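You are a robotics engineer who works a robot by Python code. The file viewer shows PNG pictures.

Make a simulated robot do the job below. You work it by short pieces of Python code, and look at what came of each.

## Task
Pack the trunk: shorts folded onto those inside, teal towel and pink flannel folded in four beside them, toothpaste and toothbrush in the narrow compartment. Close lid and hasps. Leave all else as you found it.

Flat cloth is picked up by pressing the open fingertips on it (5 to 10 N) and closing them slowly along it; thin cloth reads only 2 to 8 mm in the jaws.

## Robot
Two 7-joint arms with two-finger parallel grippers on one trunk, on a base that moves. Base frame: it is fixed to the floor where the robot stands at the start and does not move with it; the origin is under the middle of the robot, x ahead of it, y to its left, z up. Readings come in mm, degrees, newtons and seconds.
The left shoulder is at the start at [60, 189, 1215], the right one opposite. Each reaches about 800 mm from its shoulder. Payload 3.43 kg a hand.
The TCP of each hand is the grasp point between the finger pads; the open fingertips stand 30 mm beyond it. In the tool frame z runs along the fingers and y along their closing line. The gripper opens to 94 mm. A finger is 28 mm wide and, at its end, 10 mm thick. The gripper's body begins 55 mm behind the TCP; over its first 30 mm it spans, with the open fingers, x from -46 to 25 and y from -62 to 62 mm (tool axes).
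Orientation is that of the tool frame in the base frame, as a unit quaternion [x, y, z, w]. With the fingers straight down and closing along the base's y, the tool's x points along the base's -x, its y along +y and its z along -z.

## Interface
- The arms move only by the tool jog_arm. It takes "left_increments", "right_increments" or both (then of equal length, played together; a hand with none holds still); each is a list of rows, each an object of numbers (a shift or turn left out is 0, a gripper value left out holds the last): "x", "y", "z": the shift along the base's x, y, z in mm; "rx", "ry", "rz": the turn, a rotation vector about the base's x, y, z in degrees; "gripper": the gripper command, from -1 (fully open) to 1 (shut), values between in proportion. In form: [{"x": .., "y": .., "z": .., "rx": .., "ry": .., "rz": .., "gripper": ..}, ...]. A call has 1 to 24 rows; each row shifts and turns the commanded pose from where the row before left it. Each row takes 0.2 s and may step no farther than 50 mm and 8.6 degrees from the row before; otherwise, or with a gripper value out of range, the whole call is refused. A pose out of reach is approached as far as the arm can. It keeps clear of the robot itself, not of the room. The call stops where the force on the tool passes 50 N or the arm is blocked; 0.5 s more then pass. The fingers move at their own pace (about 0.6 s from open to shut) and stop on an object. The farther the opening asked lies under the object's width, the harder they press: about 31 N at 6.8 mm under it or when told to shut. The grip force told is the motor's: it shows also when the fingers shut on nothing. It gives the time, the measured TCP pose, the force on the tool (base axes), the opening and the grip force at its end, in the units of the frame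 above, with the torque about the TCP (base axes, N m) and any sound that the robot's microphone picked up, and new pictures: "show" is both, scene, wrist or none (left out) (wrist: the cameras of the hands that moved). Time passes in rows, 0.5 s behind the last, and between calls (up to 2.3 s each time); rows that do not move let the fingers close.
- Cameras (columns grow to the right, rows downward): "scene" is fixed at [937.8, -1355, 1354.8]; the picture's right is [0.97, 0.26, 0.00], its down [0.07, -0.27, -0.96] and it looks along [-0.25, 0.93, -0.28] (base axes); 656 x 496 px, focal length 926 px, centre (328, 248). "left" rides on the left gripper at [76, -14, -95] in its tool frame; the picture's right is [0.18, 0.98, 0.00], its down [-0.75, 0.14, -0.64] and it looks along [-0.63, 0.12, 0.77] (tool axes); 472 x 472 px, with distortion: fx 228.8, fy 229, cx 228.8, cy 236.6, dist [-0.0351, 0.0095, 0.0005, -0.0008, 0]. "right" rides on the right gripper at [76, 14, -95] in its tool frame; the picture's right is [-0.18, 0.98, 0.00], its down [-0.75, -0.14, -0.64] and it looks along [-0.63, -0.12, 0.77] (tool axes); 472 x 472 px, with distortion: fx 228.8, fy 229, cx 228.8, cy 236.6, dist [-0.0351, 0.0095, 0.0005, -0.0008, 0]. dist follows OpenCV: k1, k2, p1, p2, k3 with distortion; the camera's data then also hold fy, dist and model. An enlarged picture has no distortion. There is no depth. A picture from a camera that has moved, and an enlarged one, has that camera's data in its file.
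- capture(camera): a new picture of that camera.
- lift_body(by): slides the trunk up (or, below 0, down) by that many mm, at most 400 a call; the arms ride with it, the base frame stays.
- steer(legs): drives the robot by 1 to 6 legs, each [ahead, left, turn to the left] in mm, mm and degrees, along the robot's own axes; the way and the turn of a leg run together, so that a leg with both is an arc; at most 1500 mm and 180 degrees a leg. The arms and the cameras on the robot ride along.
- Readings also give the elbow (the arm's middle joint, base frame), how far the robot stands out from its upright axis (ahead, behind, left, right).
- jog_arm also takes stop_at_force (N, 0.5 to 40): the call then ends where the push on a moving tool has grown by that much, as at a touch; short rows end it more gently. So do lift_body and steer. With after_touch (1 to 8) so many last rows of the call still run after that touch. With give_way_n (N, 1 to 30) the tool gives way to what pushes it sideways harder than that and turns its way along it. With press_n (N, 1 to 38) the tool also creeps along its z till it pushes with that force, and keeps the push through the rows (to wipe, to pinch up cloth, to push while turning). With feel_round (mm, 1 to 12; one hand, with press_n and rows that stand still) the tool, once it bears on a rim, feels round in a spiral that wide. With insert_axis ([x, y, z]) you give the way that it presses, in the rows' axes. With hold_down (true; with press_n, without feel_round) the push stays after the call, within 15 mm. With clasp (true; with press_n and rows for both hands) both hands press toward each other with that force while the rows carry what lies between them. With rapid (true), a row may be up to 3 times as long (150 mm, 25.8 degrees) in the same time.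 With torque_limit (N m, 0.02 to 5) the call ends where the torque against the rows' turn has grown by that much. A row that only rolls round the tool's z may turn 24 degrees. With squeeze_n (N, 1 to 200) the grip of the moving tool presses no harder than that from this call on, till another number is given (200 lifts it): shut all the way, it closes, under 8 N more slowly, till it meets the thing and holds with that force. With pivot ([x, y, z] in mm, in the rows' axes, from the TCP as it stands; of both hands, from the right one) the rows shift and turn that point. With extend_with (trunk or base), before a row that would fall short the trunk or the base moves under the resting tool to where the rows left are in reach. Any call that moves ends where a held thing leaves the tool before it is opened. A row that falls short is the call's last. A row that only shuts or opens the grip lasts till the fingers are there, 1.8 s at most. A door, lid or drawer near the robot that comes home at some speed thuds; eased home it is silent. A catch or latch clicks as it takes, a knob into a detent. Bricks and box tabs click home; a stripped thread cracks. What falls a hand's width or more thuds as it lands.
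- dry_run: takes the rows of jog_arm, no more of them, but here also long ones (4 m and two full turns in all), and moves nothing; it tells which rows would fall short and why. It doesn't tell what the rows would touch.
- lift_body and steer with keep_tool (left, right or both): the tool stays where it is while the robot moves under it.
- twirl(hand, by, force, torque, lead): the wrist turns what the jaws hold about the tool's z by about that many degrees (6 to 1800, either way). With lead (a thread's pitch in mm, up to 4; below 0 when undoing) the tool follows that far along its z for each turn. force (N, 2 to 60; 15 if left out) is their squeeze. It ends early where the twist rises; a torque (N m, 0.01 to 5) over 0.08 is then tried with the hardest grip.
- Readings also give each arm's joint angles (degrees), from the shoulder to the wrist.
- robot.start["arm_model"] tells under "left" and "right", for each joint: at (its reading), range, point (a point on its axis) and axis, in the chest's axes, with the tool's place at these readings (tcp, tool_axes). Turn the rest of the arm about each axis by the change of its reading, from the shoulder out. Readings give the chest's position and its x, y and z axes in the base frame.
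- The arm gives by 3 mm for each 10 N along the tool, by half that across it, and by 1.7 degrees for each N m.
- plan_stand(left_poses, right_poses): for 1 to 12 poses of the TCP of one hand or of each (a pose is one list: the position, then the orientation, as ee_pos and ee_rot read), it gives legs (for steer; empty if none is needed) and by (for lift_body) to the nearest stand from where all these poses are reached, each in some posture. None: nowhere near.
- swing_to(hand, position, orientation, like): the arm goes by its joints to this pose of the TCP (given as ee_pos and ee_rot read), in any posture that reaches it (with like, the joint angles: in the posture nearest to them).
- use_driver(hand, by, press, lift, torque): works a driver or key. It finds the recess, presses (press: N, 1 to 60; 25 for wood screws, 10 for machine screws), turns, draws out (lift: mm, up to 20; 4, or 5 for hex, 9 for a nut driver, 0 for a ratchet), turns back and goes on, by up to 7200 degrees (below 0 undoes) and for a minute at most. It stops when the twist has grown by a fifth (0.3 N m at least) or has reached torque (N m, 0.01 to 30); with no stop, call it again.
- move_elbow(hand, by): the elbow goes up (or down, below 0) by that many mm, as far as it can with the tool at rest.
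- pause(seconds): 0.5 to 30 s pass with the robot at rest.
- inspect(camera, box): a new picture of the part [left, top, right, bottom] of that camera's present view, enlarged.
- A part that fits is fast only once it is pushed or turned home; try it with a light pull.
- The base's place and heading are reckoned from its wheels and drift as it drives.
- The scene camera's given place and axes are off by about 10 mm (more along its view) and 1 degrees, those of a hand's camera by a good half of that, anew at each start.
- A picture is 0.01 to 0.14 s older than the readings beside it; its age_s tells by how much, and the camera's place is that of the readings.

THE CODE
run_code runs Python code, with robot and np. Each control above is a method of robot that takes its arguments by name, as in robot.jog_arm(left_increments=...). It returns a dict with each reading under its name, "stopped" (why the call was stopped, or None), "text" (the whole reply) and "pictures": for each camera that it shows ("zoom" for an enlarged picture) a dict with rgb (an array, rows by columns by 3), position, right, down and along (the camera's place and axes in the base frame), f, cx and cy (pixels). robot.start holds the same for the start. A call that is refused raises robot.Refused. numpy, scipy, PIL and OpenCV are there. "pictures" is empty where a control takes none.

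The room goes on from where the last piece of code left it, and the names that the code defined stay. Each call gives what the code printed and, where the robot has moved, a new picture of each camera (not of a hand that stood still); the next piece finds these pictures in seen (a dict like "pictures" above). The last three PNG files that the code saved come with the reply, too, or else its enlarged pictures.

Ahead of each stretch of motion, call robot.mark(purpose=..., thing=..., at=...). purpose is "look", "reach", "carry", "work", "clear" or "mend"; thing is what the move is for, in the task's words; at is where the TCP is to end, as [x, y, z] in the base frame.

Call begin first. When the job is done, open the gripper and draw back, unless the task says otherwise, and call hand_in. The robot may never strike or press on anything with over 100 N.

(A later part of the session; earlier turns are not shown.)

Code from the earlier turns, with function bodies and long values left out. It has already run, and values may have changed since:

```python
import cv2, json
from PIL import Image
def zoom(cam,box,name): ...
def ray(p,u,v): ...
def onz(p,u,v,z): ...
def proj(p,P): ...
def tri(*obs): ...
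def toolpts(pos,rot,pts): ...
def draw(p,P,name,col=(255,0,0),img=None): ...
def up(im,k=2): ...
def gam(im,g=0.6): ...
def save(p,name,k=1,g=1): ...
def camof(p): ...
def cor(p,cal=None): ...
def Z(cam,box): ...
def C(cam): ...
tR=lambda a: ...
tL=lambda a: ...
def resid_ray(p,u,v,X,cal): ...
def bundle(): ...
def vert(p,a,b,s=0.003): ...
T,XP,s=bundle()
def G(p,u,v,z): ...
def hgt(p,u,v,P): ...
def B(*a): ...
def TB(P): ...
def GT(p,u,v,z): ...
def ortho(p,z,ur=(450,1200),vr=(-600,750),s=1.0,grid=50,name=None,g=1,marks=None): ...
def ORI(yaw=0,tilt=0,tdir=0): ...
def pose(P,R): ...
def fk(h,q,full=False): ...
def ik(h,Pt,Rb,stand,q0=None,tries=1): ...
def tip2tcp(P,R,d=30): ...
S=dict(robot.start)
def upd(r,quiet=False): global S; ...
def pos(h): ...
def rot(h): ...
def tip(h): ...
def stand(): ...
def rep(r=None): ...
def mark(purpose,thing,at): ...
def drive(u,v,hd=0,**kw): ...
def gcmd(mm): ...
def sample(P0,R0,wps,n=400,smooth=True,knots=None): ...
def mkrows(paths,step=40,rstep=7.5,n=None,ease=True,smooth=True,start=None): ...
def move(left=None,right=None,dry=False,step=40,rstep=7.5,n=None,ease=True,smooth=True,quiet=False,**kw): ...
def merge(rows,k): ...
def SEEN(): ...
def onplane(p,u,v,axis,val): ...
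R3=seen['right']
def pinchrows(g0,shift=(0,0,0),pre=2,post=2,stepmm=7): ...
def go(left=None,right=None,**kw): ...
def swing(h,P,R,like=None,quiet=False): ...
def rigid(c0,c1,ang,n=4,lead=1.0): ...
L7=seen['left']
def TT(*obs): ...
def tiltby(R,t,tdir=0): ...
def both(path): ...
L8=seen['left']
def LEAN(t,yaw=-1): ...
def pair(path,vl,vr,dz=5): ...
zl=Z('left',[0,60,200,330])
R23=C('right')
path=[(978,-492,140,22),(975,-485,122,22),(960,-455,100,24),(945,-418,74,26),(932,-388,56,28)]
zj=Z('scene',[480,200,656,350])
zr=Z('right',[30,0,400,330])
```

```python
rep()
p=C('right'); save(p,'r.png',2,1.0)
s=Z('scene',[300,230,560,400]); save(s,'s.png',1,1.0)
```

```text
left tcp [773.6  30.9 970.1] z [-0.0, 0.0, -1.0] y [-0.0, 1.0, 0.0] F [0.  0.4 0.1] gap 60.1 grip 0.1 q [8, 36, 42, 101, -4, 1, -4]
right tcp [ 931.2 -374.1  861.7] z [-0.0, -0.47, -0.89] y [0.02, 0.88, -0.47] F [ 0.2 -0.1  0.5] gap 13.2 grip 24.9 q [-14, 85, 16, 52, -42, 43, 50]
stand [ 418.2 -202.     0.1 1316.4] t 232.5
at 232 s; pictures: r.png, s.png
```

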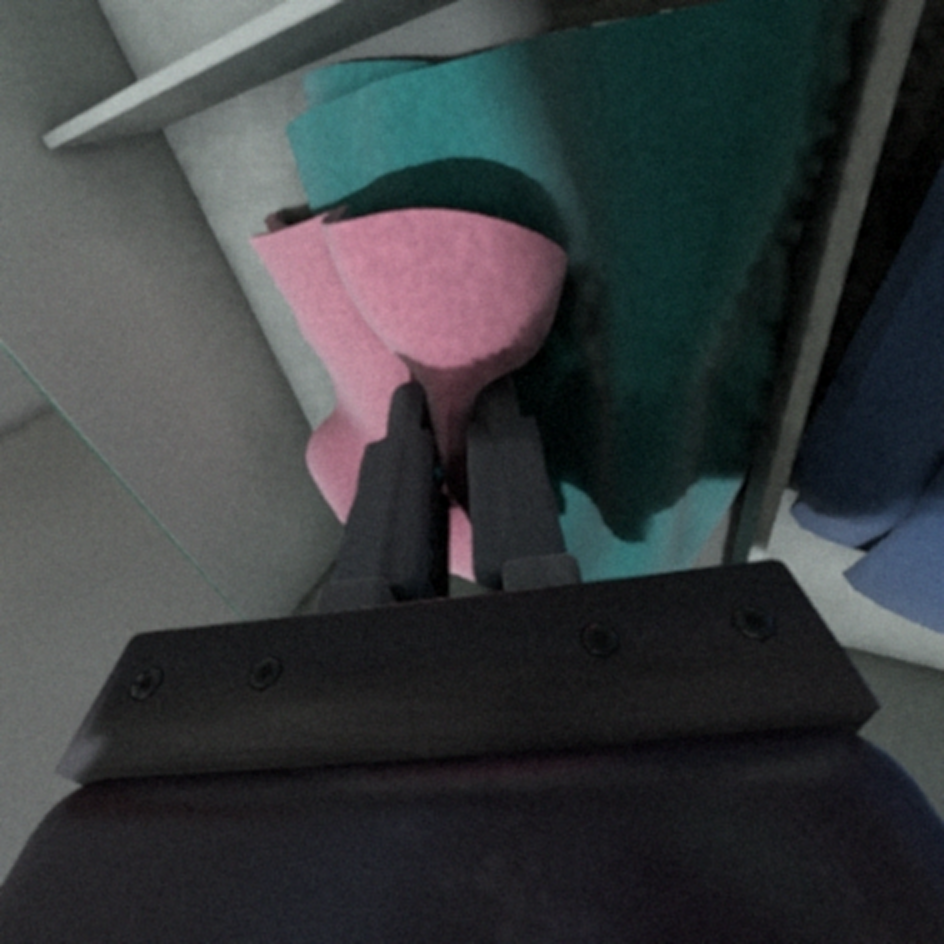

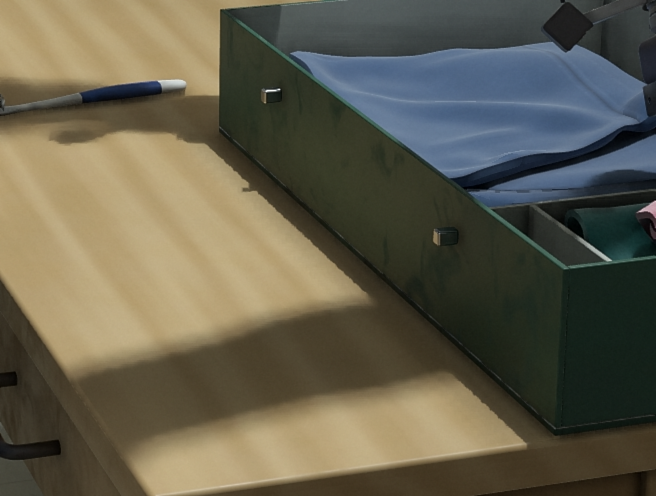

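```python
s=Z('scene',[480,220,656,352]); save(s,'s.png',1,0.8)
l=C('left'); save(l,'l.png',2,0.8)
p=C('right'); ortho(p,T+35,(720,1100),(-560,-250),2.4,50,'o.png',0.8)
```

```text
at 232 s; pictures: s.png, l.png, o.png
```

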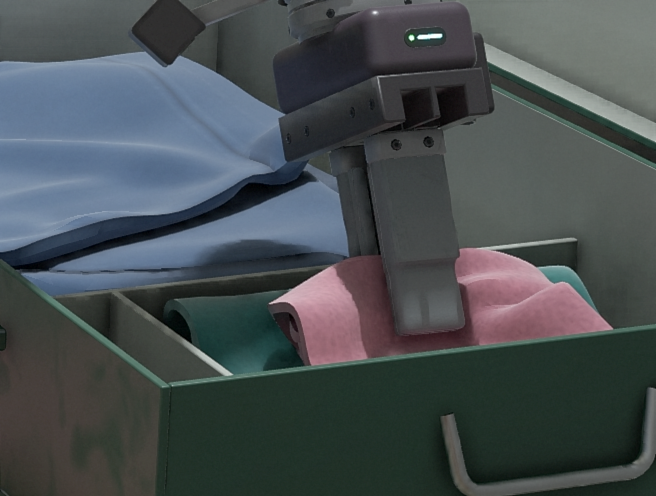

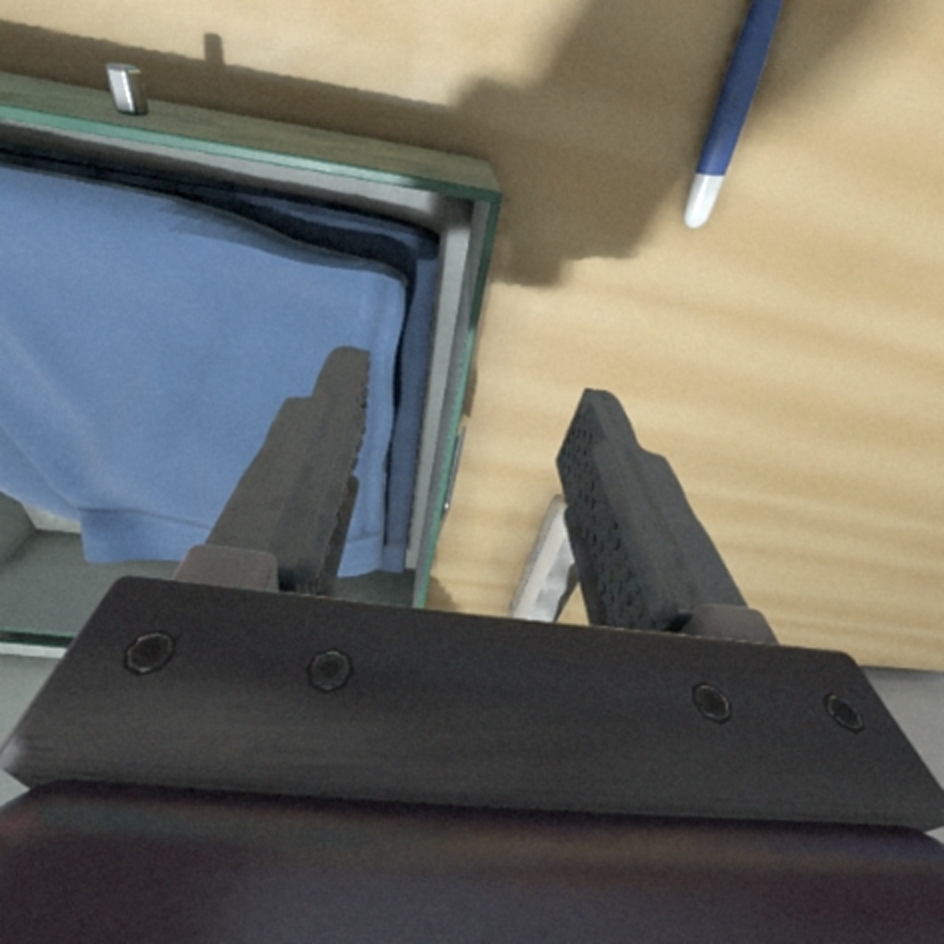

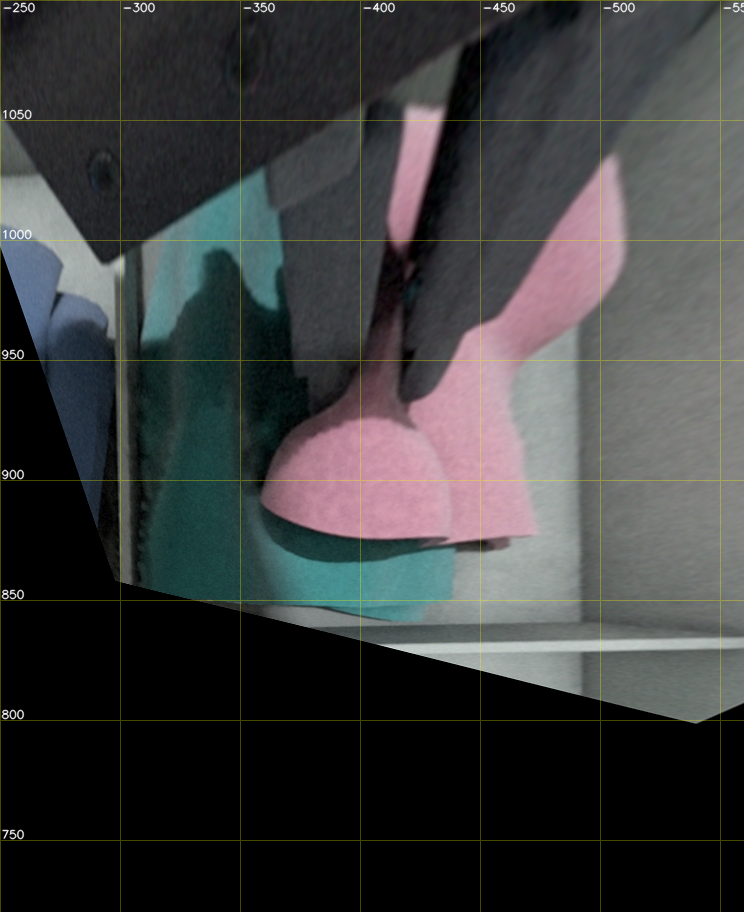

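```python
R=LEAN(30)
P=tip2tcp(np.array([930,-370,T+52]),R)
mark('carry','pink flannel',P)
r=go(right=[(P,R)],n=4)
print(tip('right')-[0,0,T])
p=C('right'); save(p,'r.png',2,0.9)
s=Z('scene',[480,220,656,352]); save(s,'s.png',1,0.8)
```

```text
left tcp [773.5  31.  970.1] z [-0.0, 0.0, -1.0] y [-0.0, 1.0, 0.0] F [0.2 0.3 0.2] gap 60.1 grip 0.0 q [8, 36, 41, 101, -4, 1, -4]
right tcp [ 930.  -355.1  857.4] z [0.0, -0.5, -0.86] y [0.02, 0.86, -0.5] F [-0.  -0.1  1. ] gap 13.2 grip 24.8 q [-17, 88, 14, 49, -42, 47, 52]
stand [ 418.2 -202.     0.1 1316.4] t 233.7
  | right joints allow a turn about the tool's z of: [130.0, -220.0] | stops so far: 1
[ 930.1 -370.2   52.3]
at 234 s; pictures: scene, right, r.png, s.png
```

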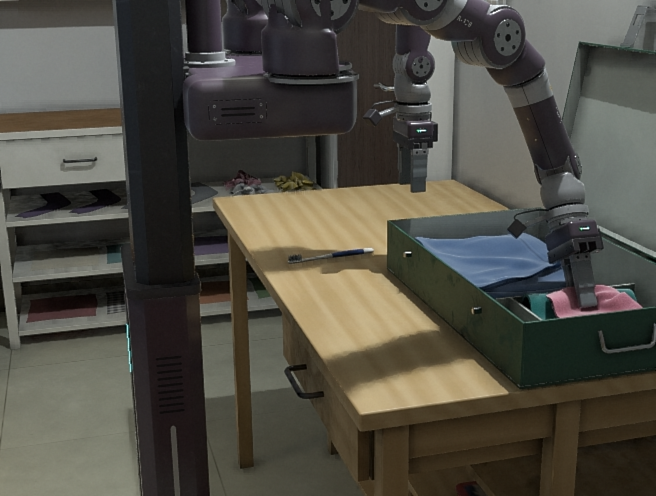

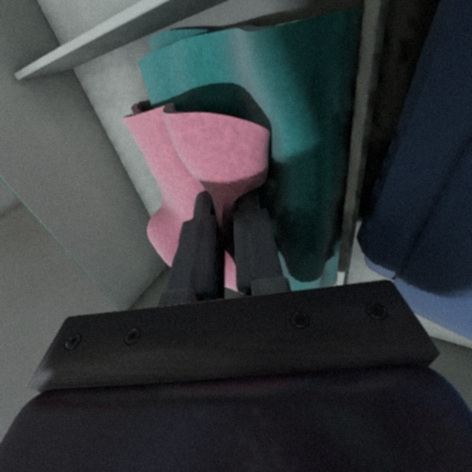

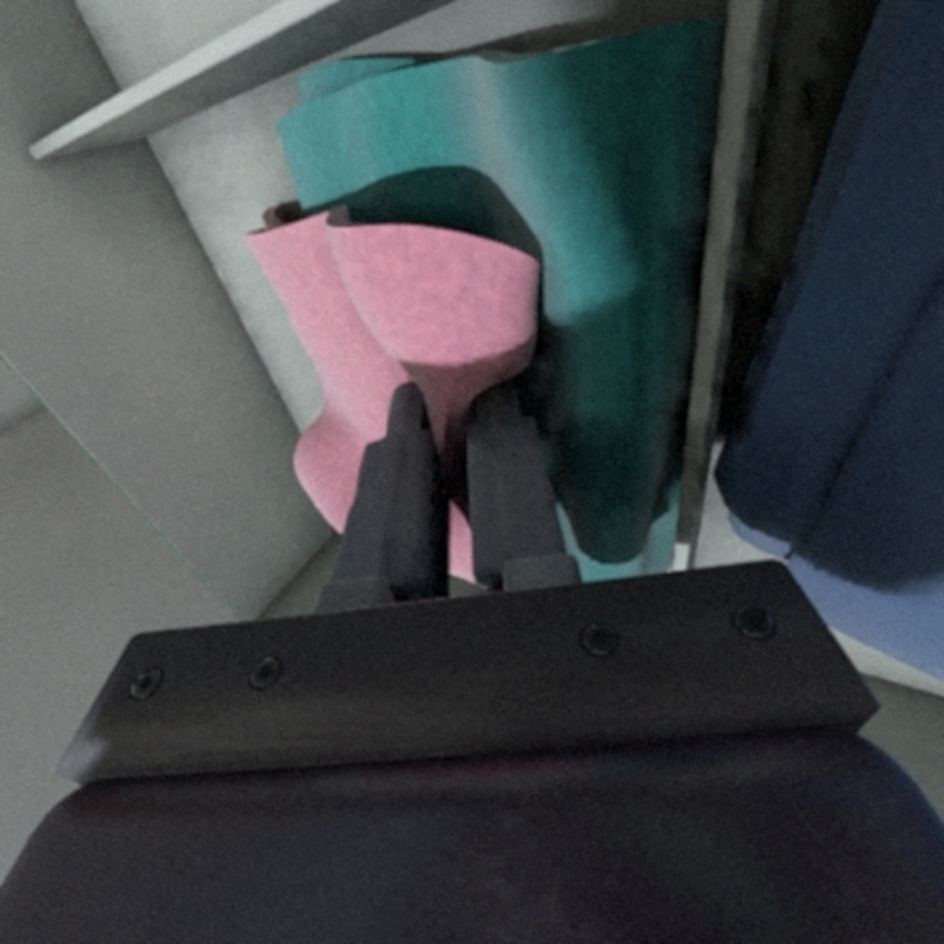

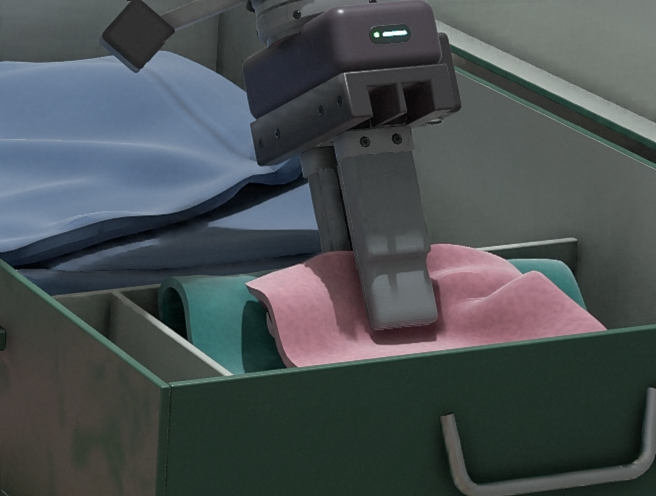

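```python
P0=pos('right');R=LEAN(30)
Pe=np.array([880,-385,T+235])
mark('clear','pink flannel',Pe)
r=go(right=[(P0+[0,-6,0],R,34)],n=3,quiet=True)
P0=pos('right')
r=go(right=[(P0+[0,24,48],LEAN(22),34),(Pe,ORI(0),34)])
p=C('right'); save(p,'r.png',2,0.9)
s=Z('scene',[480,220,656,352]); save(s,'s.png',1,0.8)
ortho(p,T+40,(720,1100),(-560,-250),2.4,50,'o.png',0.8)
```

```text
left tcp [774.   30.9 970. ] z [-0.0, 0.0, -1.0] y [-0.0, 1.0, 0.0] F [0.2 0.1 0.1] gap 60.1 grip 0.1 q [8, 36, 41, 101, -4, 1, -4]
right tcp [ 881.1 -385.2 1014.7] z [0.0, 0.0, -1.0] y [-0.0, 1.0, 0.0] F [-0.2  0.1 -0.3] gap 34.3 grip 0.1 q [0, 44, 22, 92, 0, 21, 0]
stand [ 418.2 -202.     0.1 1316.4] t 236.6
  | right joints allow a turn about the tool's z of: [170.0, -170.0] | stops so far: 1
at 237 s; pictures: scene, right, r.png, s.png, o.png
```

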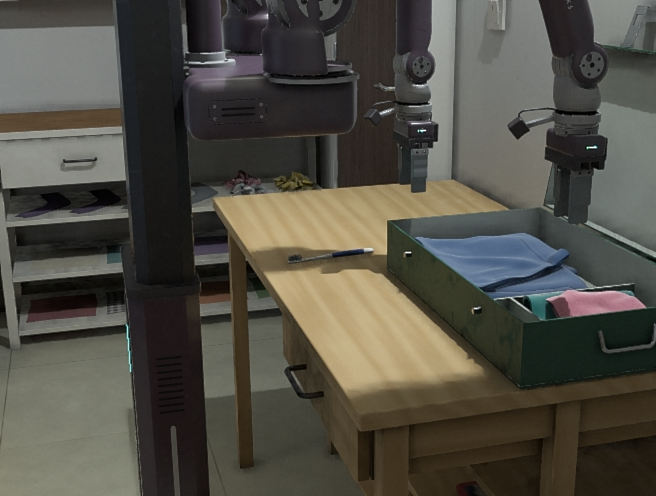

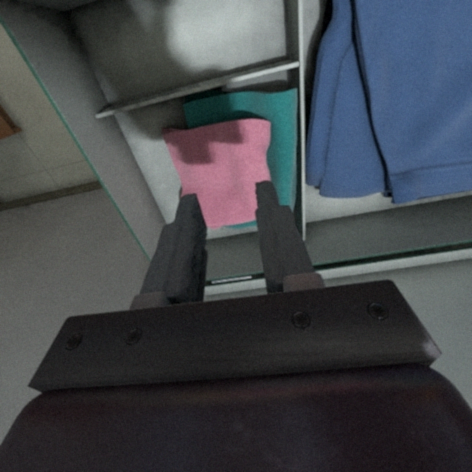

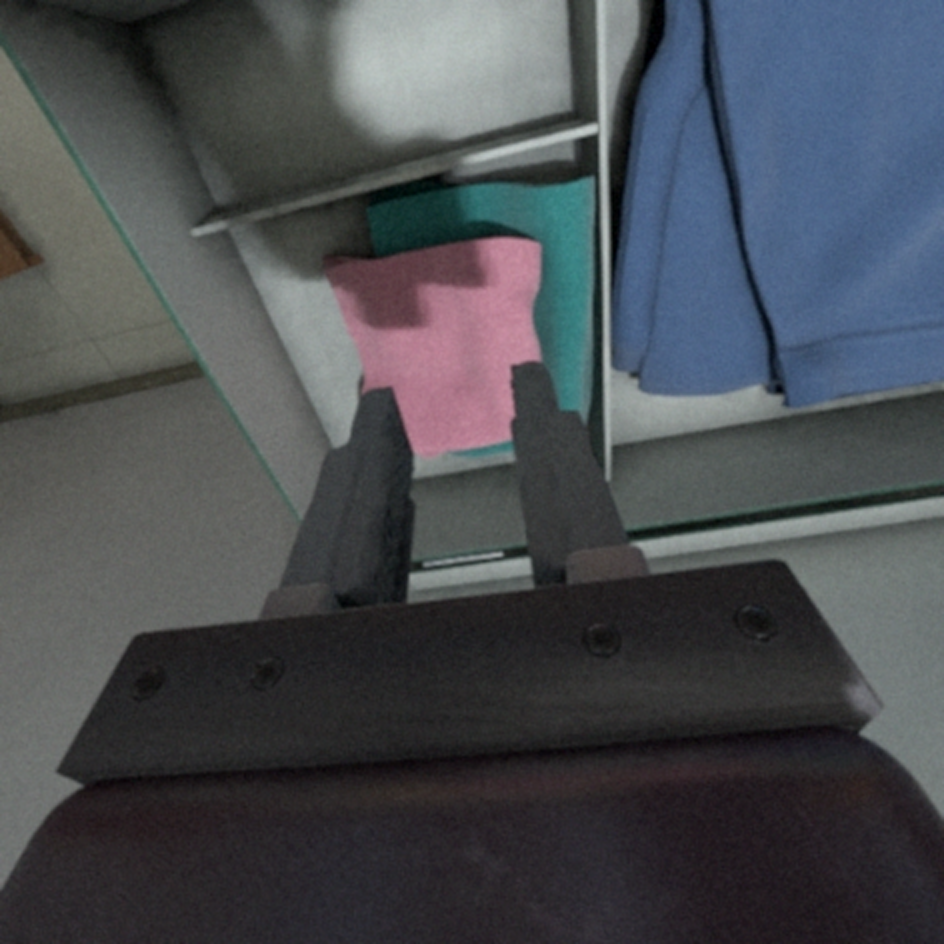

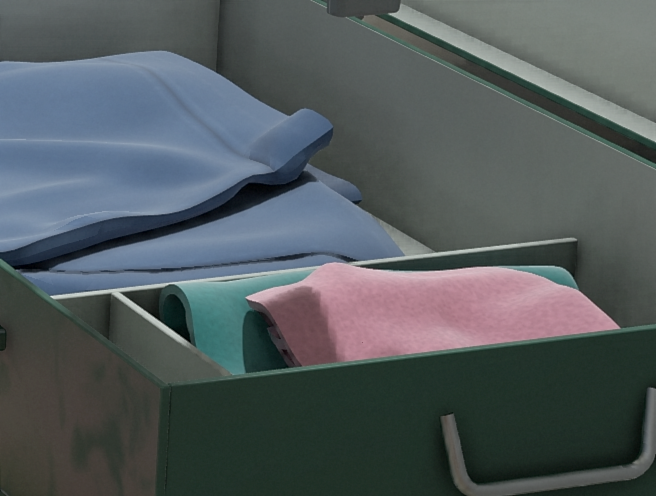

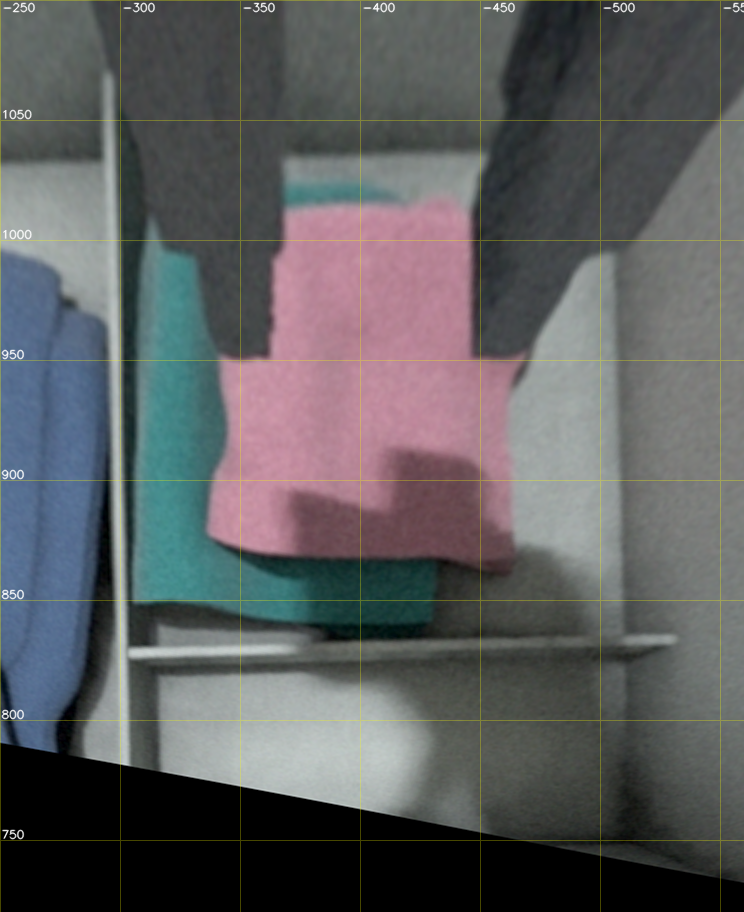

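```python
print(robot.start['arm_model']['left'])
pR=C('right')
z=Z('right',[60,0,330,180]);save(z,'z.png',1,0.8)
```

```text
{'at': [42.75, 45.31, 25.27, 73.59, 0.12, 35.98, -43.08], 'range': [[-129.0, 129.0], [-18.0, 155.0], [-26.0, 95.0], [2.0, 147.0], [-164.0, 164.0], [-115.0, 55.0], [-172.0, 172.0]], 'point': [[58.3, 187.4, -99.3], [58.1, 187.3, 0.7], [140.8, 263.8, 112.6], [259.2, 373.2, 133.0], [317.1, 426.8, 83.3], [396.4, 500.0, -65.6], [396.5, 499.9, -135.6]], 'axis': [[-0.0016, -0.0013, 1.0], [-0.6788, 0.7343, -0.0001], [-0.6788, 0.7343, -0.0001], [-0.6788, 0.7343, -0.0001], [-0.4312, -0.3984, 0.8095], [-0.68, 0.7332, -0.0014], [-0.0005, 0.0014, 1.0]], 'slides': [False, False, False, False, False, False, False], 'tcp': [396.5, 499.7, -270.6], 'tool_axes': [[-1.0, 0.004, -0.0005], [0.004, 1.0, -0.0014], [0.0005, -0.0014, -1.0]]}
at 237 s; pictures: z.png
```

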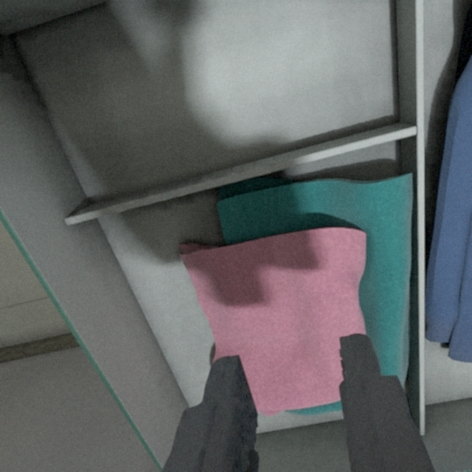

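```python
poses={'paste':((1037,145,T+42),ORI(0)),'paste_hi':((1020,145,T+190),ORI(0)),'place':((785,-420,T+48),ORI(-90)),'place_hi':((785,-420,T+200),ORI(-90)),'brush':((660,131,T+31),ORI(5)),'brush_hi':((660,131,T+180),ORI(5))}
for st in [(418,-202,0,1316),(418,-202,0,1250),(440,-160,0,1316),(460,-200,0,1316),(460,-160,0,1316),(470,-202,0,1280)]:
    print(st)
    for k,(P,R) in poses.items(): print('   ',k,ik('left',P,R,st,[8,36,42,101,0,1,0]))
print(S['text'] if 'text' in S else '')
```

```text
(418, -202, 0, 1316)
    paste (np.float64(43.3), array([ 16., 118., -12.,  20.,   0.,  47., -16.]))
    paste_hi (np.float64(3.5), array([ 16.,  93., -12.,  45.,   0.,  54., -16.]))
    place (np.float64(0.0), array([-53., 104.,   0.,  33.,   0.,  43., -37.]))
    place_hi (np.float64(0.0), array([-53.,  67.,  14.,  58.,   0.,  40., -37.]))
    brush (np.float64(0.0), array([ 38.,  66.,  48.,  82.,   0., -16., -33.]))
    brush_hi (np.float64(0.0), array([ 38.,  33.,  49., 108.,   0., -10., -33.]))
(418, -202, 0, 1250)
    paste (np.float64(22.9), array([ 16., 110., -12.,  24.,   0.,  54., -16.]))
    paste_hi (np.float64(5.2), array([ 16.,  81., -12.,  56.,   0.,  54., -16.]))
    place (np.float64(0.0), array([-53.,  84.,  10.,  47.,   0.,  39., -37.]))
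    place_hi (np.float64(0.0), array([-53.,  57.,  15.,  63.,   0.,  45., -37.]))
    brush (np.float64(0.0), array([ 38.,  51.,  51.,  94.,   0., -15., -33.]))
    brush_hi (np.float64(0.0), array([ 38.,  21.,  44., 118.,   0.,  -3., -33.]))
(440, -160, 0, 1316)
    paste (np.float64(22.1), array([ 12., 119., -12.,  20.,   0.,  50., -12.]))
    paste_hi (np.float64(0.0), array([ 13.,  76.,   9.,  49.,   0.,  46., -13.]))
    place (np.float64(6.5), array([-57., 118., -12.,  20.,   0.,  53., -33.]))
    place_hi (np.float64(0.0), array([-57.,  73.,  10.,  51.,   0.,  46., -33.]))
    brush (np.float64(0.0), array([ 33.,  65.,  53.,  85.,  -0., -23., -28.]))
    brush_hi (np.float64(0.0), array([ 33.,  31.,  54., 113.,  -0., -18., -28.]))
(460, -200, 0, 1316)
    paste (np.float64(15.9), array([ 17., 119., -12.,  20.,   0.,  51., -17.]))
    paste_hi (np.float64(0.0), array([ 17.,  73.,  11.,  52.,   0.,  44., -17.]))
    place (np.float64(0.0), array([-57.,  94.,   9.,  43.,   0.,  34., -33.]))
    place_hi (np.float64(0.0), array([-57.,  62.,  19.,  64.,   0.,  35., -33.]))
    brush (np.float64(0.0), array([ 45.,  65.,  52.,  84.,   0., -22., -40.]))
    brush_hi (np.float64(0.0), array([ 45.,  32.,  53., 112.,   0., -16., -40.]))
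(460, -160, 0, 1316)
    paste (np.float64(9.2), array([ 13., 119., -12.,  20.,   0.,  52., -13.]))
    paste_hi (np.float64(0.0), array([ 13.,  70.,  13.,  55.,   0.,  41., -13.]))
    place (np.float64(0.0), array([-59., 115., -10.,  22.,   0.,  52., -31.]))
    place_hi (np.float64(0.0), array([-59.,  70.,  13.,  55.,   0.,  43., -31.]))
    brush (np.float64(0.0), array([ 36.,  65.,  55.,  86.,  -0., -26., -31.]))
    brush_hi (np.float64(0.0), array([ 36.,  31.,  56., 115.,  -0., -21., -31.]))
(470, -202, 0, 1280)
    paste (np.float64(0.0), array([ 17., 107.,  -6.,  27.,   0.,  52., -17.]))
    paste_hi (np.float64(0.0), array([ 18.,  65.,  14.,  58.,   0.,  43., -18.]))
    place (np.float64(0.0), array([-58.,  83.,  15.,  52.,   0.,  31., -32.]))
    place_hi (np.float64(0.0), array([-58.,  55.,  20.,  69.,   0.,  36., -33.]))
    brush (np.float64(0.0), array([ 48.,  57.,  55.,  91.,   0., -22., -43.]))
    brush_hi (np.float64(0.0), array([ 48.,  24.,  50., 119.,   0., -14., -43.]))
t: 236.6
left_ee_pos: [662.0, 402.3, 970.0]
left_ee_rot: [-0.251, 0.968, 0.0, -0.002]
left_contact_force: [0.1, 0.2, 0.1]
left_moment: [-0.04, 0.01, 0.0]
left_finger_gap: 60.1
left_gripper_force: 0.1
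left_joint angles: [8.0, 36.0, 41.3, 101.3, -4.0, 1.3, -4.2]
left_elbow: [628.0, 375.9, 1446.1]
right_ee_pos: [957.4, 90.3, 1014.7]
right_ee_rot: [-0.251, 0.968, 0.0, 0.0]
right_contact_force: [-0.2, 0.0, -0.3]
right_moment: [0.01, -0.04, 0.02]
right_finger_gap: 34.3
right_gripper_force: 0.1
right_joint angles: [-0.4, 44.2, 22.5, 92.3, 0.2, 20.8, 0.3]
right_elbow: [842.9, 25.0, 1461.1]
right joints allow a turn about the tool's z of: [170.0, -170.0]
trunk travel left (down, up): [-886.0, 104.0]
robot x, y, heading: [463.7, 26.1, 29.1]
stands out: [510.0, 260.0, 280.0, 250.0]
chest position: [466.2, 29.0, 1316.4]
chest axes: [[0.8733, 0.4872, -0.0024], [-0.4872, 0.8733, -0.0005], [0.0018, 0.0016, 1.0]]
stops so far: 1
at 237 s; pictures: none, as the robot has not moved
```

```python
PL=np.array([1005,150,T+150]);PR=np.array([850,-615,T+230])
mark('reach','toothpaste',PL)
drive(478,-202,0)
upd(robot.lift_body(by=-45))
r=go(left=[((930,115,T+165),ORI(0),70),(PL,ORI(0),70)],right=[((900,-500,T+215),ORI(-5)),(PR,ORI(-10))])
l=C('left'); save(l,'l.png',2,0.9)
ortho(l,T+30,(850,1180),(0,280),2.6,50,'o.png',0.9)
```

```text
left tcp [832.6  30.  970.3] z [-0.0, 0.0, -1.0] y [0.0, 1.0, 0.0] F [-0.2  0.5  0.3] gap 60.1 grip 0.0 q [8, 36, 42, 102, -4, 1, -4]
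right tcp [ 939.4 -385.6 1014.3] z [-0.0, 0.0, -1.0] y [0.0, 1.0, 0.0] F [-0.2  0.2 -0.3] gap 34.3 grip 0.0 q [0, 44, 23, 92, 0, 21, 0]
stand [ 479.5 -202.9    0.1 1316.4] t 238.2
  | stops so far: 1
left tcp [832.1  30.3 925.3] z [-0.0, 0.0, -1.0] y [0.0, 1.0, 0.0] F [-0.1  0.2 -0.1] gap 60.1 grip 0.2 q [8, 35, 42, 101, -4, 2, -4]
right tcp [ 939.1 -385.4  969.8] z [0.0, 0.0, -1.0] y [0.0, 1.0, 0.0] F [-0.3  0.1 -0.2] gap 34.3 grip 0.0 q [0, 44, 22, 92, 0, 21, 0]
stand [ 479.2 -202.9    0.1 1271.1] t 239.4
  | stops so far: 1
left tcp [1005.1  149.   928.7] z [-0.0, -0.0, -1.0] y [0.0, 1.0, -0.0] F [-0.1 -0.   0. ] gap 70.3 grip 0.1 q [19, 64, 18, 62, 0, 37, -19]
right tcp [ 850.1 -615.9 1008.4] z [-0.01, 0.0, -1.0] y [0.17, 0.98, 0.0] F [0.2 0.3 0. ] gap 34.3 grip 0.1 q [36, 36, 23, 98, 0, 23, -26]
stand [ 479.1 -202.8    0.1 1271.5] t 241.4
  | left joints allow a turn about the tool's z of: [150.0, -190.0] | right joints allow a turn about the tool's z of: [190.0, -140.0] | stops so far: 1
at 241 s; pictures: scene, right, left, l.png, o.png
```

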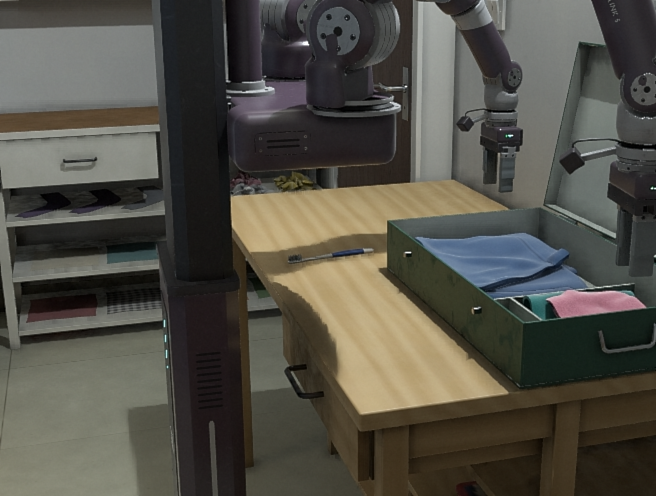

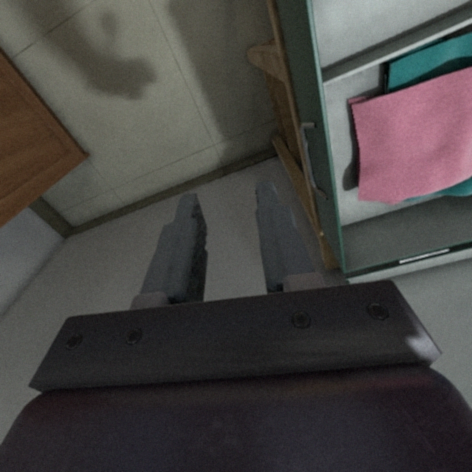

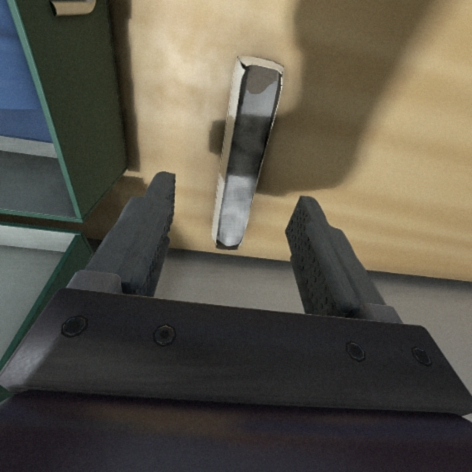

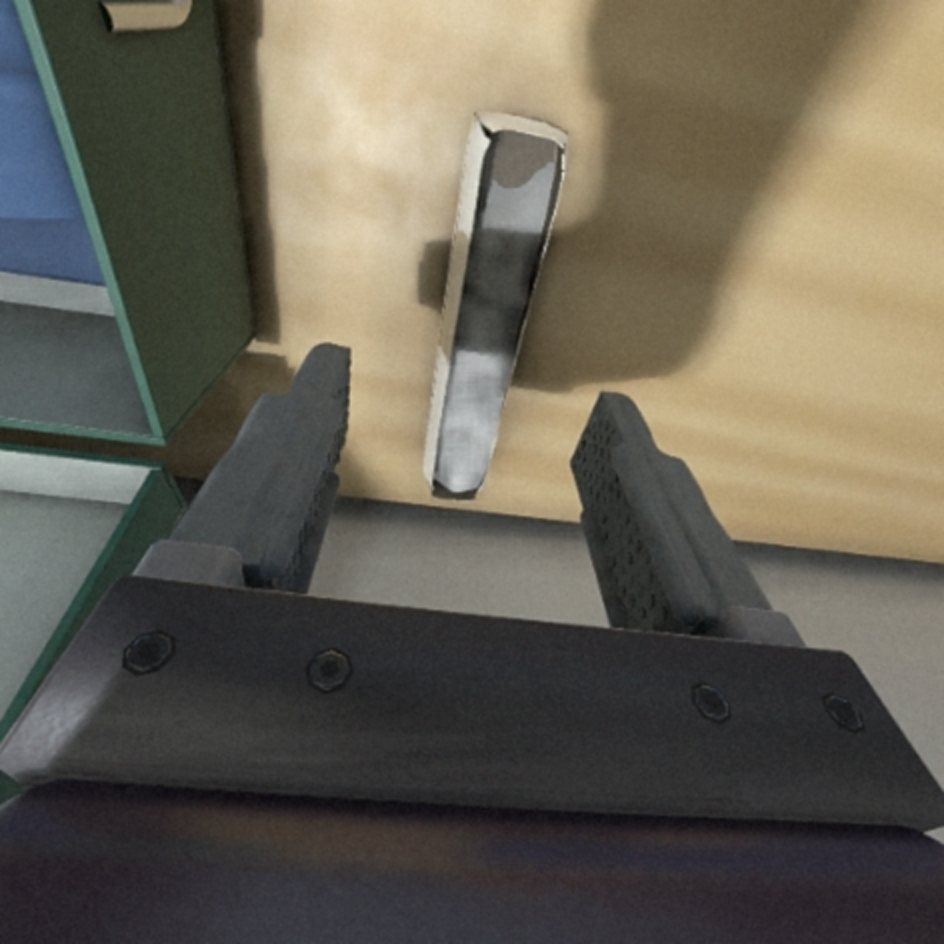

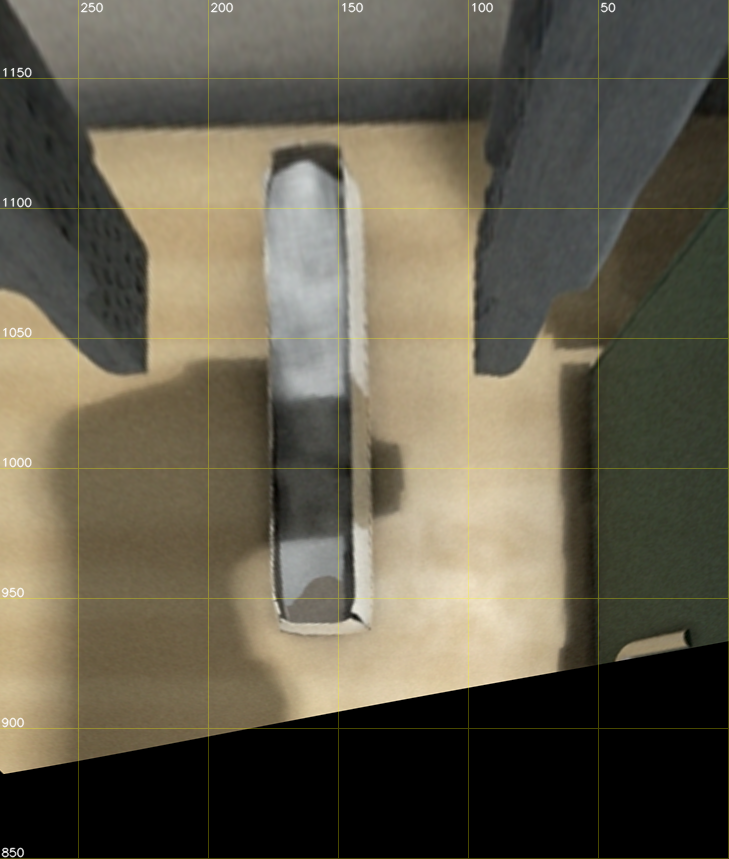

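```python
l1=l
z=Z('left',[140,45,350,255]);save(z,'z.png',2,0.9);z1=z
for zz in (0,25,35,45):
    print(zz,[np.round(GT(l,u/2,v/2,T+zz)[:2]).tolist() for u,v in [(476,114),(567,133),(492,136),(560,148),(432,492),(476,498),(424,470),(488,470)]])
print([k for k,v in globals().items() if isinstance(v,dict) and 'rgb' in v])
```

```text
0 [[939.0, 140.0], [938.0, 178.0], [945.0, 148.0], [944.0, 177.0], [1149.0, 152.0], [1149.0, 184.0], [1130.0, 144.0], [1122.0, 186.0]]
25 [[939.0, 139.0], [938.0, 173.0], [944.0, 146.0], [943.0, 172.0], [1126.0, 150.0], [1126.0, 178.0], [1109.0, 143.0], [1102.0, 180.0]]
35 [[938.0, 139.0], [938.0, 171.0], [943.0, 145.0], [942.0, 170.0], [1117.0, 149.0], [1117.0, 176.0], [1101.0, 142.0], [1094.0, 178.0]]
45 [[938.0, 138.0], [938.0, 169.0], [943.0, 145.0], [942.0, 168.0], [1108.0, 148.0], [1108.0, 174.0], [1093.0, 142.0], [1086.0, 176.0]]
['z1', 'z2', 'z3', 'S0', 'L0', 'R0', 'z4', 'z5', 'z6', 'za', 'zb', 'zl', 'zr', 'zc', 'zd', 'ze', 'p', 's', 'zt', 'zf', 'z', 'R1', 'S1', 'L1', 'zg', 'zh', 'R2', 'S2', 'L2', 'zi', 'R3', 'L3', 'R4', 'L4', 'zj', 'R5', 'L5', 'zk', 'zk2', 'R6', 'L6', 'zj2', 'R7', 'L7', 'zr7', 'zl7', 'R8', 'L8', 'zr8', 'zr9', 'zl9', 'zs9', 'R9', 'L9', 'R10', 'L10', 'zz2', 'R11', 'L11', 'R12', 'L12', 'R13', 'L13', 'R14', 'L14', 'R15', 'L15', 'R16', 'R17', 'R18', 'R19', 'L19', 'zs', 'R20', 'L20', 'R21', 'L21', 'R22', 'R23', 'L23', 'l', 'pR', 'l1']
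at 241 s; pictures: z.png
```

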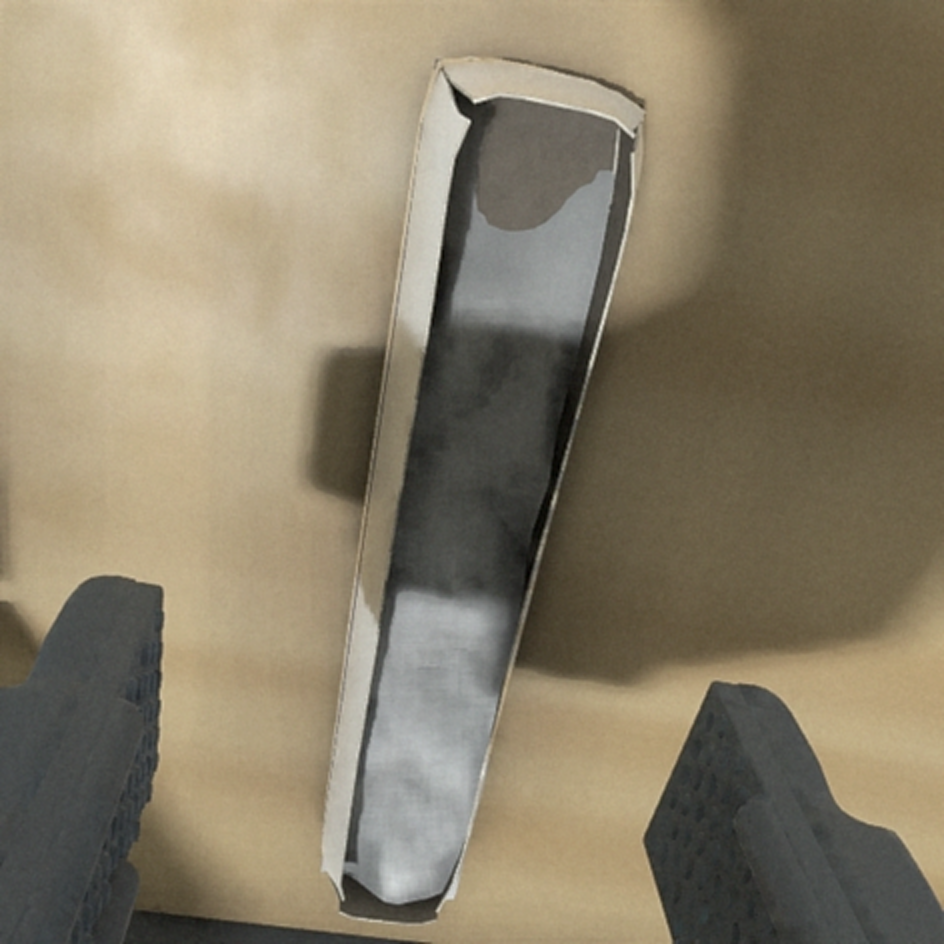

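```python
def intool(p,h,u,v,x=14):
    o,d=ray(cor(p),u,v);R=rot(h);P=B(pos(h))
    o=R.inv().apply(o-P);d=R.inv().apply(d);return np.round(o+d*(x-o[0])/d[0],1)
for u,v in [(603,393),(628,397),(657,452),(683,459),(765,605),(790,622),(805,645),(350,347),(315,347),(288,393),(262,397),(175,540),(152,545),(135,575)]:
    print((u,v),intool(l1,'left',u/2,v/2))
for u,v in [(130,577),(850,652)]: print('plate',intool(l1,'left',u/2,v/2,20),intool(l1,'left',u/2,v/2,25))
# older pictures that show the toothpaste
def proj(p,P):
    q=cor(p);c=B(P)-q['position'];x,y,zz=c@q['right'],c@q['down'],c@q['along']
    if zz<=0: return None
    x/=zz;y/=zz
    if q.get('dist') is not None:
        k1,k2,p1,p2,k3=q['dist'];r2=x*x+y*y;f=1+k1*r2+k2*r2*r2;x,y=x*f,y*f
    return np.array([q['cx']+q['f']*x,q['cy']+q.get('fy',q['f'])*y])
for k,v in list(globals().items()):
    if isinstance(v,dict) and 'rgb' in v and 'position' in v:
        try:
            a=proj(v,(1030,150,T+20))
            if a is not None and 0<a[0]<v['rgb'].shape[1] and 0<a[1]<v['rgb'].shape[0]: print(k,v.get('cam'),np.round(a),np.round(TB(v['position'])),round(v['f']))
        except Exception as e: print(k,e)
```

```text
(603, 393) [14.  33.9 26.4]
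(628, 397) [14.  41.5 26.6]
(657, 452) [14.  41.2  1.2]
(683, 459) [14.  47.5 -0. ]
(765, 605) [ 14.   46.5 -40.5]
(790, 622) [ 14.   49.6 -43.5]
(805, 645) [ 14.   49.8 -47.6]
(350, 347) [ 14.  -36.1  28.3]
(315, 347) [ 14.  -44.5  25.1]
(288, 393) [ 14.  -44.8   1.9]
(262, 397) [ 14.  -49.4  -1.1]
(175, 540) [ 14. -49. -41.]
(152, 545) [ 14.  -51.6 -42.4]
(135, 575) [ 14.  -51.3 -47.6]
plate [ 20.  -48.1 -51.9] [ 25.  -45.1 -55.2]
plate [ 20.   50.  -52.1] [ 25.   43.3 -55.3]
z1 left [202. 290.] [ 931.  135. 1024.] 501
z2 scene [287. 110.] [  163. -1640.  1355.] 2087
S0 scene [492. 229.] [  163. -1640.  1355.] 926
L0 left [254. 349.] [ 521.  271. 1037.] 229
z5 scene [420. 111.] [  163. -1640.  1355.] 1332
s scene [45. 34.] [  163. -1640.  1355.] 3450
zt scene [158.  69.] [  163. -1640.  1355.] 2811
z left [202. 290.] [ 931.  135. 1024.] 501
R1 right [190. 324.] [ 651.  303. 1033.] 229
S1 scene [492. 229.] [  163. -1640.  1355.] 926
zg right [376. 391.] [ 651.  303. 1033.] 1064
R2 right [200. 205.] [ 779.  238. 1101.] 229
S2 scene [492. 229.] [  163. -1640.  1355.] 926
R3 right [168. 222.] [902. 219. 930.] 229
R4 right [212. 304.] [620. 253. 978.] 229
zj scene [114.  95.] [  163. -1640.  1355.] 3060
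R5 right [224. 323.] [ 537.  252. 1044.] 229
R6 right [198. 321.] [ 520.  324. 1115.] 229
L6 left [ 24. 280.] [ 576.  517. 1115.] 229
R7 right [194. 228.] [ 867. -292. 1270.] 229
L7 left [147. 172.] [ 892.  -97. 1277.] 229
zr7 right [158. 279.] [ 867. -293. 1269.] 261
zl7 left [105. 215.] [ 893.  -98. 1277.] 261
R8 right [160. 298.] [ 764. -301. 1154.] 229
L8 left [ 74. 205.] [ 793. -118. 1152.] 229
L9 left [271. 357.] [604.  21. 984.] 229
R10 right [362. 198.] [ 669. -139. 1324.] 229
L10 left [257. 220.] [ 670.   10. 1324.] 229
zz2 right [401. 349.] [ 669. -139. 1324.] 373
R11 right [ 84. 204.] [ 736.  235. 1125.] 229
R12 right [150. 342.] [669. 244. 970.] 229
R13 right [209. 259.] [ 564.  305. 1286.] 229
L13 left [ 93. 238.] [ 564.  457. 1280.] 229
R14 right [179. 354.] [664. 305. 968.] 229
R15 right [156. 292.] [ 664.  379. 1105.] 229
R16 right [462. 183.] [ 780. -219. 1162.] 229
L19 left [291. 331.] [ 522.  -83. 1085.] 229
R20 right [441. 319.] [ 494. -389. 1104.] 229
L20 left [273. 339.] [ 490. -177. 1104.] 229
R21 right [393. 424.] [ 452. -410.  924.] 229
L21 left [279. 365.] [ 469. -191. 1044.] 229
L23 left [265. 260.] [ 699.   17. 1145.] 229
l left [230. 172.] [ 931.  135. 1024.] 229
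l1 left [230. 172.] [ 931.  135. 1024.] 229
at 241 s; pictures: none, as the robot has not moved
```

```python
def overlay(p,segs,k=4,box=None,g=0.85):
    im=gam(p['rgb'],g)
    if box is None: box=(0,0,im.shape[1],im.shape[0])
    x0,y0,x1,y1=box
    im=cv2.resize(im[y0:y1,x0:x1],None,fx=k,fy=k,interpolation=cv2.INTER_CUBIC)
    for a,b in segs:
        pts=[proj(p,np.array(a)+(np.array(b)-np.array(a))*t) for t in np.linspace(0,1,8)]
        if any(q is None for q in pts): continue
        pts=np.array([((q[0]+.5-x0)*k,(q[1]+.5-y0)*k) for q in pts]).round().astype(np.int32)
        cv2.polylines(im,[pts],False,(255,0,0),1,cv2.LINE_AA)
    return im
Image.fromarray(overlay(R3,[],5,(90,130,280,320))).save('a.png')
Image.fromarray(overlay(L7,[],8,(90,115,205,230))).save('b.png')
Image.fromarray(overlay(L8,[],8,(20,150,135,265))).save('c.png')
```

```text
at 241 s; pictures: a.png, b.png, c.png
```

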